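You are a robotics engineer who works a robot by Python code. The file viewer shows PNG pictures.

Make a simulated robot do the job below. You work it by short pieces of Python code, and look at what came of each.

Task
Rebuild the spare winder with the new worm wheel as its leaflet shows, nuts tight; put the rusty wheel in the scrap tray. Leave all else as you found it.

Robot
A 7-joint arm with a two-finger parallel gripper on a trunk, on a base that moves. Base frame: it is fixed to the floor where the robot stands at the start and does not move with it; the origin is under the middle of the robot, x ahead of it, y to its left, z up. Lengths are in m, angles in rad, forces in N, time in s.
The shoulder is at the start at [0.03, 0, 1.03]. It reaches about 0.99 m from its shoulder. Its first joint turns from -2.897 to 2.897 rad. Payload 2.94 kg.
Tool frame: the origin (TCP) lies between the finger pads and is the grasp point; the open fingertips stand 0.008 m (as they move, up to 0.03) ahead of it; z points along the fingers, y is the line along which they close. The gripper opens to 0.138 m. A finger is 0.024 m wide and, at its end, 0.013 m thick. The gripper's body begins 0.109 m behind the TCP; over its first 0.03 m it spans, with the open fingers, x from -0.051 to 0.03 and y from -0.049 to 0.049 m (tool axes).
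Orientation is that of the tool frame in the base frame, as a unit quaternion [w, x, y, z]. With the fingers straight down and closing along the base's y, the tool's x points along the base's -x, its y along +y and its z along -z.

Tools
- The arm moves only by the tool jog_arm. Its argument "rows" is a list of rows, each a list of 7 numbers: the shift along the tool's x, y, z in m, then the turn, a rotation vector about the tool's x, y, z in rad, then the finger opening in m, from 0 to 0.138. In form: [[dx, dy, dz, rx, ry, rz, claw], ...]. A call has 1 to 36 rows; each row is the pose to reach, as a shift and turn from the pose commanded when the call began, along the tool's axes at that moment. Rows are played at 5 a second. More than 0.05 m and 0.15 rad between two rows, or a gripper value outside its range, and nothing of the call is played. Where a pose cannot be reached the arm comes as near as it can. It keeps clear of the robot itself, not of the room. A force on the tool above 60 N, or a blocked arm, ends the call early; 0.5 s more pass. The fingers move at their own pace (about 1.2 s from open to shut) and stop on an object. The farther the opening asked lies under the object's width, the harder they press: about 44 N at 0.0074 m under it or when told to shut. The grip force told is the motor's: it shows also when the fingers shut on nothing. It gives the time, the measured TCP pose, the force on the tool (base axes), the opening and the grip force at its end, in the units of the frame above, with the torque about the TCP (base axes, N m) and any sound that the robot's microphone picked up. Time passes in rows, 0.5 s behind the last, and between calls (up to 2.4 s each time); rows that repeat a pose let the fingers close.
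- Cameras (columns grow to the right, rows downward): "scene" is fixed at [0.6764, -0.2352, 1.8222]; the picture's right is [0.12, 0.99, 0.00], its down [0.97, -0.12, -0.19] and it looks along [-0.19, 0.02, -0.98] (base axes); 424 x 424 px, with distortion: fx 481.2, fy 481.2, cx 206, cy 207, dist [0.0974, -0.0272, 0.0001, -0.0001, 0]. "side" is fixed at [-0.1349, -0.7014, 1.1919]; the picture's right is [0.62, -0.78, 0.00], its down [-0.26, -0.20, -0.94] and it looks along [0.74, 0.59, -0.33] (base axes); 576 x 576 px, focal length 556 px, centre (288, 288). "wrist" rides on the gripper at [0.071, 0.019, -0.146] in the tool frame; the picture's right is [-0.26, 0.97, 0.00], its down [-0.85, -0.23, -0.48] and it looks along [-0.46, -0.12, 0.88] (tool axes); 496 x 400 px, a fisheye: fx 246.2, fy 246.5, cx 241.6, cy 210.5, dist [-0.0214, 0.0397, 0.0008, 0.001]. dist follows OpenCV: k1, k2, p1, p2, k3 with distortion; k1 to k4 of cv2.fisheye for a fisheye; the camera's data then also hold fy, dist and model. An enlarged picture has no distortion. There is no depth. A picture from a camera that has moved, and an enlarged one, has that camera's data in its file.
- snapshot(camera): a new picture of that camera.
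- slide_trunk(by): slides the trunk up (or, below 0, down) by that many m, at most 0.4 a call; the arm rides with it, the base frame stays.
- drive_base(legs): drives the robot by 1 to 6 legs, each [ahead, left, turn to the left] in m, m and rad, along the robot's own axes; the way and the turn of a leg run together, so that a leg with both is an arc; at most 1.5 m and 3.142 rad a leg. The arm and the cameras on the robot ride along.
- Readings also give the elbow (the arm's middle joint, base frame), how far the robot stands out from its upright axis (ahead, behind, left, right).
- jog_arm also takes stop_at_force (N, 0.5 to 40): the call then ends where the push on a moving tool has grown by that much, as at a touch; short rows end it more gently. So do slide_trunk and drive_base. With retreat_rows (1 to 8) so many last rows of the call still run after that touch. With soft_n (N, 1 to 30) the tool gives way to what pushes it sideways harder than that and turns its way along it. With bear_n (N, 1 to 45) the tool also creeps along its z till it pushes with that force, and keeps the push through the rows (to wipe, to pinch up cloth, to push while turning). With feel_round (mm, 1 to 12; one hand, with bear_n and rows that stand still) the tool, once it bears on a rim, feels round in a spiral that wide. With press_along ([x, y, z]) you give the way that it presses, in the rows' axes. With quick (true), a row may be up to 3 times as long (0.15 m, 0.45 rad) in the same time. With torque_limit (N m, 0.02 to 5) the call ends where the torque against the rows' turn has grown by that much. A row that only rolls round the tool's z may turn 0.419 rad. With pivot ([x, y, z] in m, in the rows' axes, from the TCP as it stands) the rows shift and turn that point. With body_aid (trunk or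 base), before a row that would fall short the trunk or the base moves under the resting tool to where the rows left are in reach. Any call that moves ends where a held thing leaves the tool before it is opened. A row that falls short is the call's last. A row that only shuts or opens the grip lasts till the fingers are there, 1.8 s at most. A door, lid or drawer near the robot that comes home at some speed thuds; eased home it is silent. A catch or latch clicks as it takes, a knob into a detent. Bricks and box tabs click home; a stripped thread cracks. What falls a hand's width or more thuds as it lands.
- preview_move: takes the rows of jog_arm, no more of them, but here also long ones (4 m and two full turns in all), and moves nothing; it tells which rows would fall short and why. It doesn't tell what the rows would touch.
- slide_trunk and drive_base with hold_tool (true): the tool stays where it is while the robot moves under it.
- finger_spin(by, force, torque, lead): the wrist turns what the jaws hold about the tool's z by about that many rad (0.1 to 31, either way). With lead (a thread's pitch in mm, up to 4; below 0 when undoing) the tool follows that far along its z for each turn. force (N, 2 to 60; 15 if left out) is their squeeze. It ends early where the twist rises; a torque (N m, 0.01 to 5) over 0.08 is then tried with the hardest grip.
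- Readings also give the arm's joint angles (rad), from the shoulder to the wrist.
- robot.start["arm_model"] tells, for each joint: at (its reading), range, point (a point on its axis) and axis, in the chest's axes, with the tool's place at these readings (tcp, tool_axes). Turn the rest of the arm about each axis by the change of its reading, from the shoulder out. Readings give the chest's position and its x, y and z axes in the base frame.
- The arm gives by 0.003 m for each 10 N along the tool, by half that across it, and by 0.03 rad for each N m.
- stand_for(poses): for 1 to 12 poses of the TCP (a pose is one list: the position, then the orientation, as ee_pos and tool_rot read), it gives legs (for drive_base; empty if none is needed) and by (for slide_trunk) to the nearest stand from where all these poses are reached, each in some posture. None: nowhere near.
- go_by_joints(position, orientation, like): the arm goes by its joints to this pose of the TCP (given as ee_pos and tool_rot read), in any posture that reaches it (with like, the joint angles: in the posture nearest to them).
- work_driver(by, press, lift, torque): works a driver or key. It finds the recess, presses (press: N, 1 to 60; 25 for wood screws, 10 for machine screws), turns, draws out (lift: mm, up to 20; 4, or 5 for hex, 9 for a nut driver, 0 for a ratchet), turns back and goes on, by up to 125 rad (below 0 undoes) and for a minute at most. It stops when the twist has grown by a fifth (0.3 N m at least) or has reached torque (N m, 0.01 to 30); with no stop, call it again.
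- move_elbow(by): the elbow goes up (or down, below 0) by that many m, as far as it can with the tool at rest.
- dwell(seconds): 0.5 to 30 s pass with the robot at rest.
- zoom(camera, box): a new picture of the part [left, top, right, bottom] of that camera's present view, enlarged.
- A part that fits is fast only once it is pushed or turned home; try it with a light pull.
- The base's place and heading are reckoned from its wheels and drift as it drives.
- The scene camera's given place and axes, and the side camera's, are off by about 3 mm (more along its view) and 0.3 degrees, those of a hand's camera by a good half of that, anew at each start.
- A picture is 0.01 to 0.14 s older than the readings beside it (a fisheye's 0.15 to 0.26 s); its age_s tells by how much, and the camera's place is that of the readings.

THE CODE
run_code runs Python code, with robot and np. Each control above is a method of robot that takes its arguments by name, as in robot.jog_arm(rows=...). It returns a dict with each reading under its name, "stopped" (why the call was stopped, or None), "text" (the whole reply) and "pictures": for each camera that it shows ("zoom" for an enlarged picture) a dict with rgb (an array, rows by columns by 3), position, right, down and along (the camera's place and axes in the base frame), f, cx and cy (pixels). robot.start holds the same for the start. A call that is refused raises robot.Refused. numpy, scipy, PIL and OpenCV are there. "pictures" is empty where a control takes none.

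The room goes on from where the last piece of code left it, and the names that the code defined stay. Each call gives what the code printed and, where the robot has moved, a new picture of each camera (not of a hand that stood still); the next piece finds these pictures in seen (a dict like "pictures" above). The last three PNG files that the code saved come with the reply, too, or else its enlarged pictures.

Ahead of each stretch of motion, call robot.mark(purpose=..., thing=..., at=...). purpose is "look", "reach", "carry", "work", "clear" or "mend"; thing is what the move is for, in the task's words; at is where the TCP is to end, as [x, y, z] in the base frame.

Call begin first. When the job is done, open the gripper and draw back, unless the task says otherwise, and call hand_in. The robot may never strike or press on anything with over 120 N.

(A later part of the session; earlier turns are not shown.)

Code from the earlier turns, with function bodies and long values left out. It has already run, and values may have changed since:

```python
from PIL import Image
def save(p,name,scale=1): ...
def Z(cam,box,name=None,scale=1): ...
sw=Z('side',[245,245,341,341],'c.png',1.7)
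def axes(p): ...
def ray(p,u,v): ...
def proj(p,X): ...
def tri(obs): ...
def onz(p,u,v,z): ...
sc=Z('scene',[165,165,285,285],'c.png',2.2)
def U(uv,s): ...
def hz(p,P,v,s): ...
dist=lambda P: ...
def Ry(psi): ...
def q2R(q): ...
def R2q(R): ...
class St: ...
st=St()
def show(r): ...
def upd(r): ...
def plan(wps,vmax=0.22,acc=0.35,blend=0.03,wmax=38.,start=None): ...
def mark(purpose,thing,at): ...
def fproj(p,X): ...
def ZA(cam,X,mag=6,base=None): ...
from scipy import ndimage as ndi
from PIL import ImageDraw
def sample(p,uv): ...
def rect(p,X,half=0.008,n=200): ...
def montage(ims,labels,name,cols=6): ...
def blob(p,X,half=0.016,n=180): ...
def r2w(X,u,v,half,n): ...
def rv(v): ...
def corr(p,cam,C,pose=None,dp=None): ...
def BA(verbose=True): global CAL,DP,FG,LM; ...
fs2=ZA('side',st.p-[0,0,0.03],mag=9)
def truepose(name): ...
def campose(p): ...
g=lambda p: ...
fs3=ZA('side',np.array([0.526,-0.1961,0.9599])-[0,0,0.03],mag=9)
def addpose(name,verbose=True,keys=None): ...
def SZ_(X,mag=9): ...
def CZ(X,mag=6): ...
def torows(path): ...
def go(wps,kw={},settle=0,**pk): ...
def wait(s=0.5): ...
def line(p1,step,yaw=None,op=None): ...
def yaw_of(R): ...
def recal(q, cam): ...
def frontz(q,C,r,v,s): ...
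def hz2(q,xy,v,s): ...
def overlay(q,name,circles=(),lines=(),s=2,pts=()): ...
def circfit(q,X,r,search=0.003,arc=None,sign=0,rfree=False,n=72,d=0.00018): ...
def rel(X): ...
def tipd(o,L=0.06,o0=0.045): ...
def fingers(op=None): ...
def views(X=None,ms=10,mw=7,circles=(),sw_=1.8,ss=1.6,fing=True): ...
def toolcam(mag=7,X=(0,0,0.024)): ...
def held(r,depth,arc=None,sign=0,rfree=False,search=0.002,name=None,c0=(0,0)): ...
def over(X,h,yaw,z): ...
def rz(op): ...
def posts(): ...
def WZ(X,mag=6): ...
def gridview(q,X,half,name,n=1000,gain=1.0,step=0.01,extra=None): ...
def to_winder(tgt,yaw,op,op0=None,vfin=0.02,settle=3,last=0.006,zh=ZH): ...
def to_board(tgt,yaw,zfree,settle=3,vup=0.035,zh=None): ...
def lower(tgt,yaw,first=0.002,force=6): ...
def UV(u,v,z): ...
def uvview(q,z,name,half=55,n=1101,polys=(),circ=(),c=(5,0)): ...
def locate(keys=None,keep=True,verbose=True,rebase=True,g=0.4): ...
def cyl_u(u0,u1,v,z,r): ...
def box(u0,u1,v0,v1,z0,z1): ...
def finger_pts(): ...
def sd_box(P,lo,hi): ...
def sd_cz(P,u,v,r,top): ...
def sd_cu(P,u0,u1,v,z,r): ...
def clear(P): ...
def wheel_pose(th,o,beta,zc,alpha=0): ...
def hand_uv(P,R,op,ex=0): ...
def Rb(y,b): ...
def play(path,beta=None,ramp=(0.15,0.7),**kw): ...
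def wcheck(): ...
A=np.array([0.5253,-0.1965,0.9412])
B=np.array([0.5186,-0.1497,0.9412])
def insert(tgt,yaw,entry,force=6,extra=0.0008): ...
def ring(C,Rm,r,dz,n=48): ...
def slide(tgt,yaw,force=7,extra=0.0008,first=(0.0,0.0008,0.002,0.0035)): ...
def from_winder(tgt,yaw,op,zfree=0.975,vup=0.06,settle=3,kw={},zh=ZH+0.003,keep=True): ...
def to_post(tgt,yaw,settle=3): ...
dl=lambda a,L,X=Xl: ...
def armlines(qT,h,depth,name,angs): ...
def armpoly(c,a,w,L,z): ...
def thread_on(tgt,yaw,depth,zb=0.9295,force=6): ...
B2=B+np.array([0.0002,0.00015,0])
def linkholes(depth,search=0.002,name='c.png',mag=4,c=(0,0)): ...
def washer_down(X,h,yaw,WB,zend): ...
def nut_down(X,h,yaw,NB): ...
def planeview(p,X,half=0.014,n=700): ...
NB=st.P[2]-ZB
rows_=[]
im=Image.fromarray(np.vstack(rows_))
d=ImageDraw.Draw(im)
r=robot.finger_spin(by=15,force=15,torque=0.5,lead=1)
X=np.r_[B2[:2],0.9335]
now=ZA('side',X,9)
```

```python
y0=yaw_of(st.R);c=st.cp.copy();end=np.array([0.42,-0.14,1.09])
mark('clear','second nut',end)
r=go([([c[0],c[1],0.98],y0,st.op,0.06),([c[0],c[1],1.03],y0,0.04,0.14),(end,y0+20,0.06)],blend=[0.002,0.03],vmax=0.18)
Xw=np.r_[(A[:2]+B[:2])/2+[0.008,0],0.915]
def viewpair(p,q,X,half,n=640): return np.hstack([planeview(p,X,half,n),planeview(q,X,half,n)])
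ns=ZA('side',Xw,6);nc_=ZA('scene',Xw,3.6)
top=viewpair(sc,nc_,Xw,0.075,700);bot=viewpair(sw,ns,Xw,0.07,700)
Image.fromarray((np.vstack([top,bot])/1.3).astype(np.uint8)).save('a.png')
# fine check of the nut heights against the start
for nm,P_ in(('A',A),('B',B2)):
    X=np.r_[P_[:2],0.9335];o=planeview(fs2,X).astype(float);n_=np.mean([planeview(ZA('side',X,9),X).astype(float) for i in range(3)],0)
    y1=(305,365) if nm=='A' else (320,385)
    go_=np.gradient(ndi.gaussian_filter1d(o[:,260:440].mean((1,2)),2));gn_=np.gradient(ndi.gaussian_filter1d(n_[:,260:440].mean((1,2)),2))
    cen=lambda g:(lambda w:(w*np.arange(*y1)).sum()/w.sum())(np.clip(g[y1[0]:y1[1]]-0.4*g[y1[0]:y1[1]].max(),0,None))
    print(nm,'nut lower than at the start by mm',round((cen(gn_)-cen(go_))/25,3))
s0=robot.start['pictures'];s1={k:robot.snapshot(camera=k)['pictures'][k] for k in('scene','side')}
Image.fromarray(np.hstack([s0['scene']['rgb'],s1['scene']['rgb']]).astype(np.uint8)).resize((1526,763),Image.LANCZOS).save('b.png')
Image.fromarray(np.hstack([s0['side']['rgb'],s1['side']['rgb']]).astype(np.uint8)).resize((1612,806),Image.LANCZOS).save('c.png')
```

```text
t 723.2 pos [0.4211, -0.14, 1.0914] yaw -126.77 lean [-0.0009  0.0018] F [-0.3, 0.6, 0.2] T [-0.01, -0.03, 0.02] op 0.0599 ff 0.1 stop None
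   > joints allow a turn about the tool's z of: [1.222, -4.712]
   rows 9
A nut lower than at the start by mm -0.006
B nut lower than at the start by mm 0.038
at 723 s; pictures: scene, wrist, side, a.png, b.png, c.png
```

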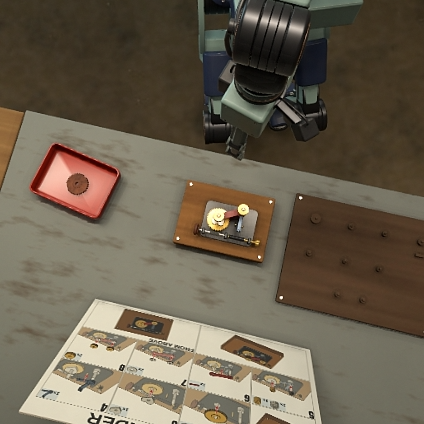

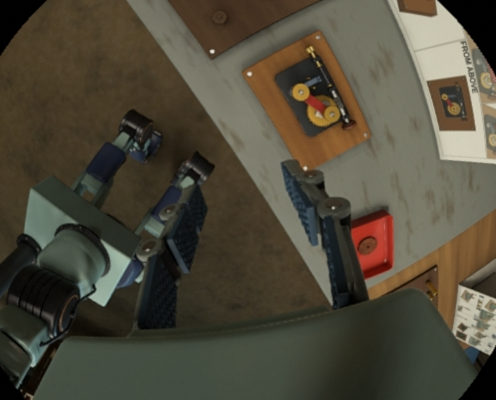

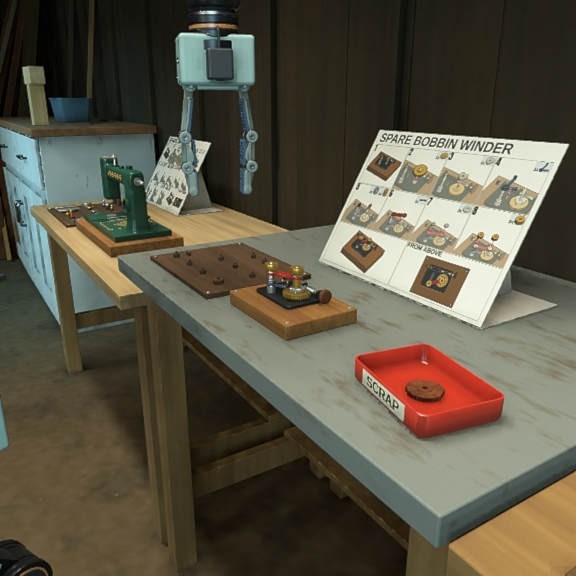

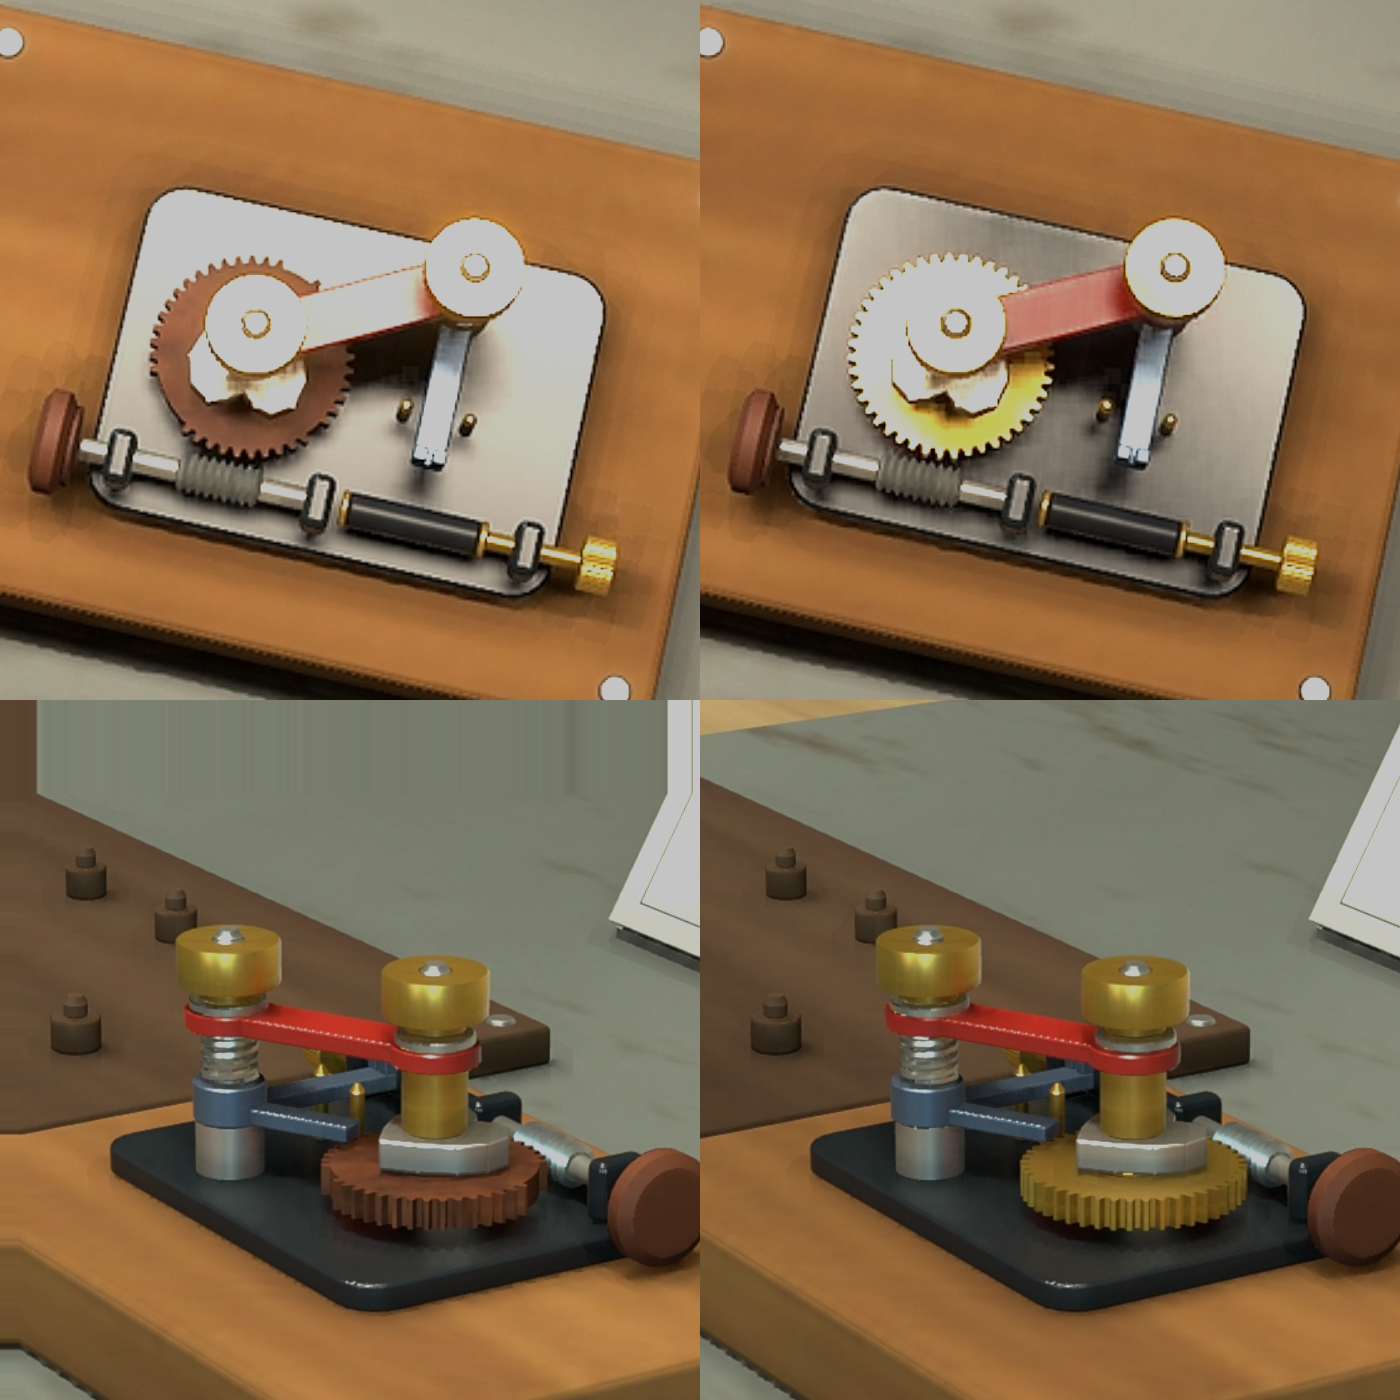

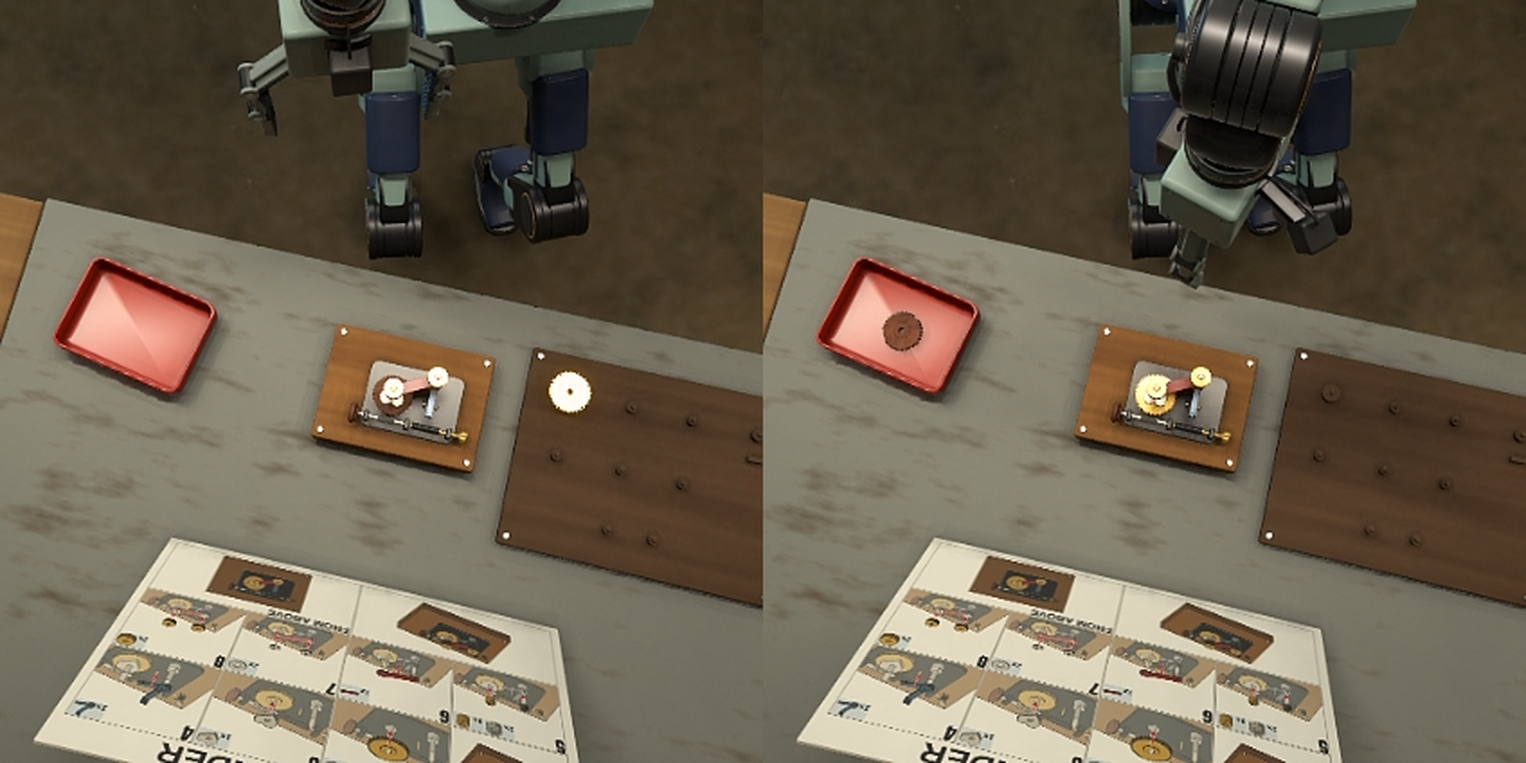

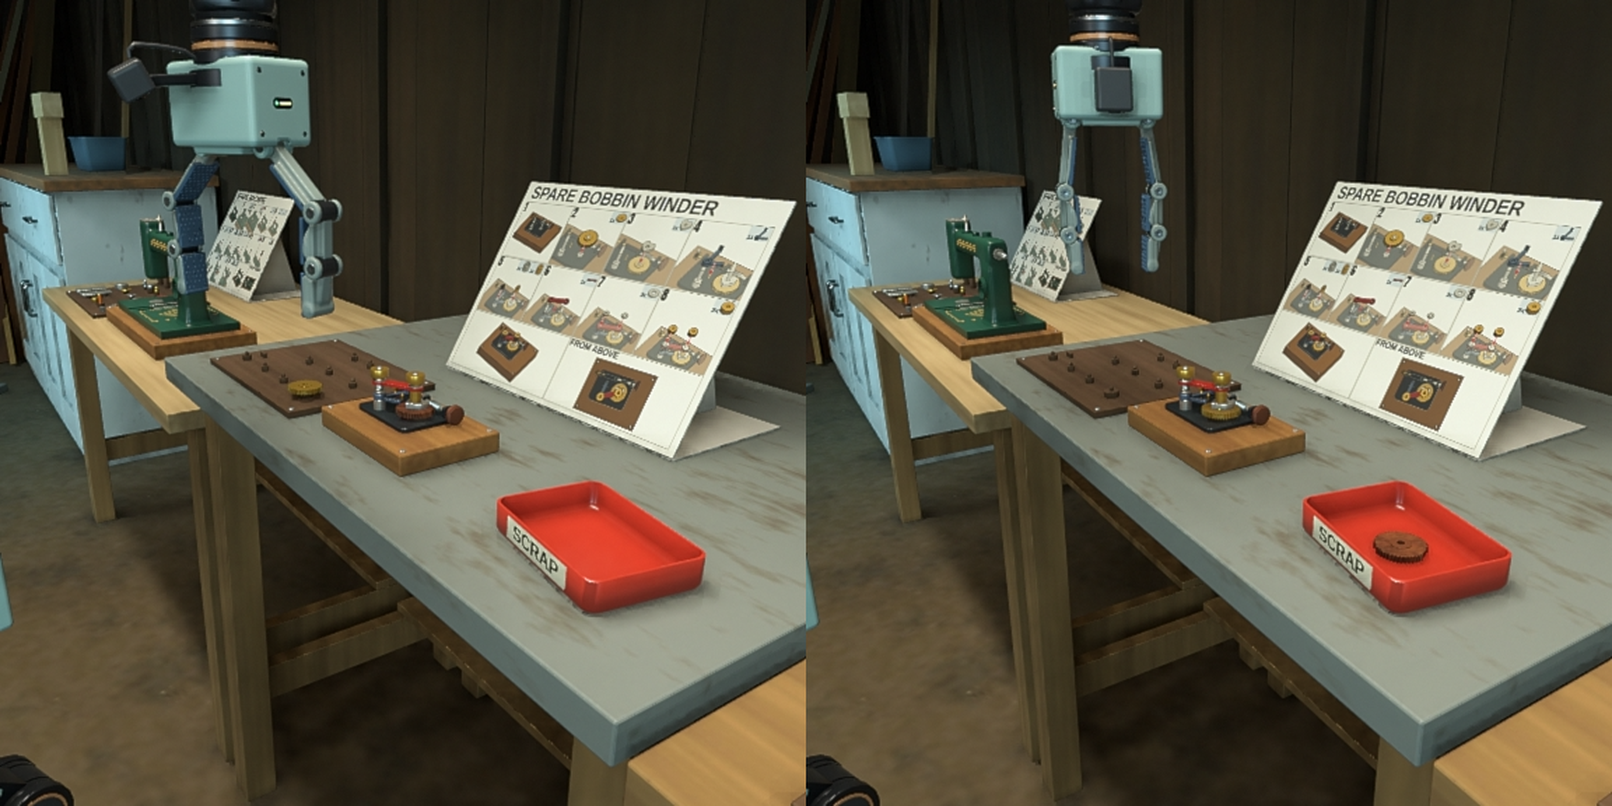

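Request:
hand_in()

```text
Handed in.
```

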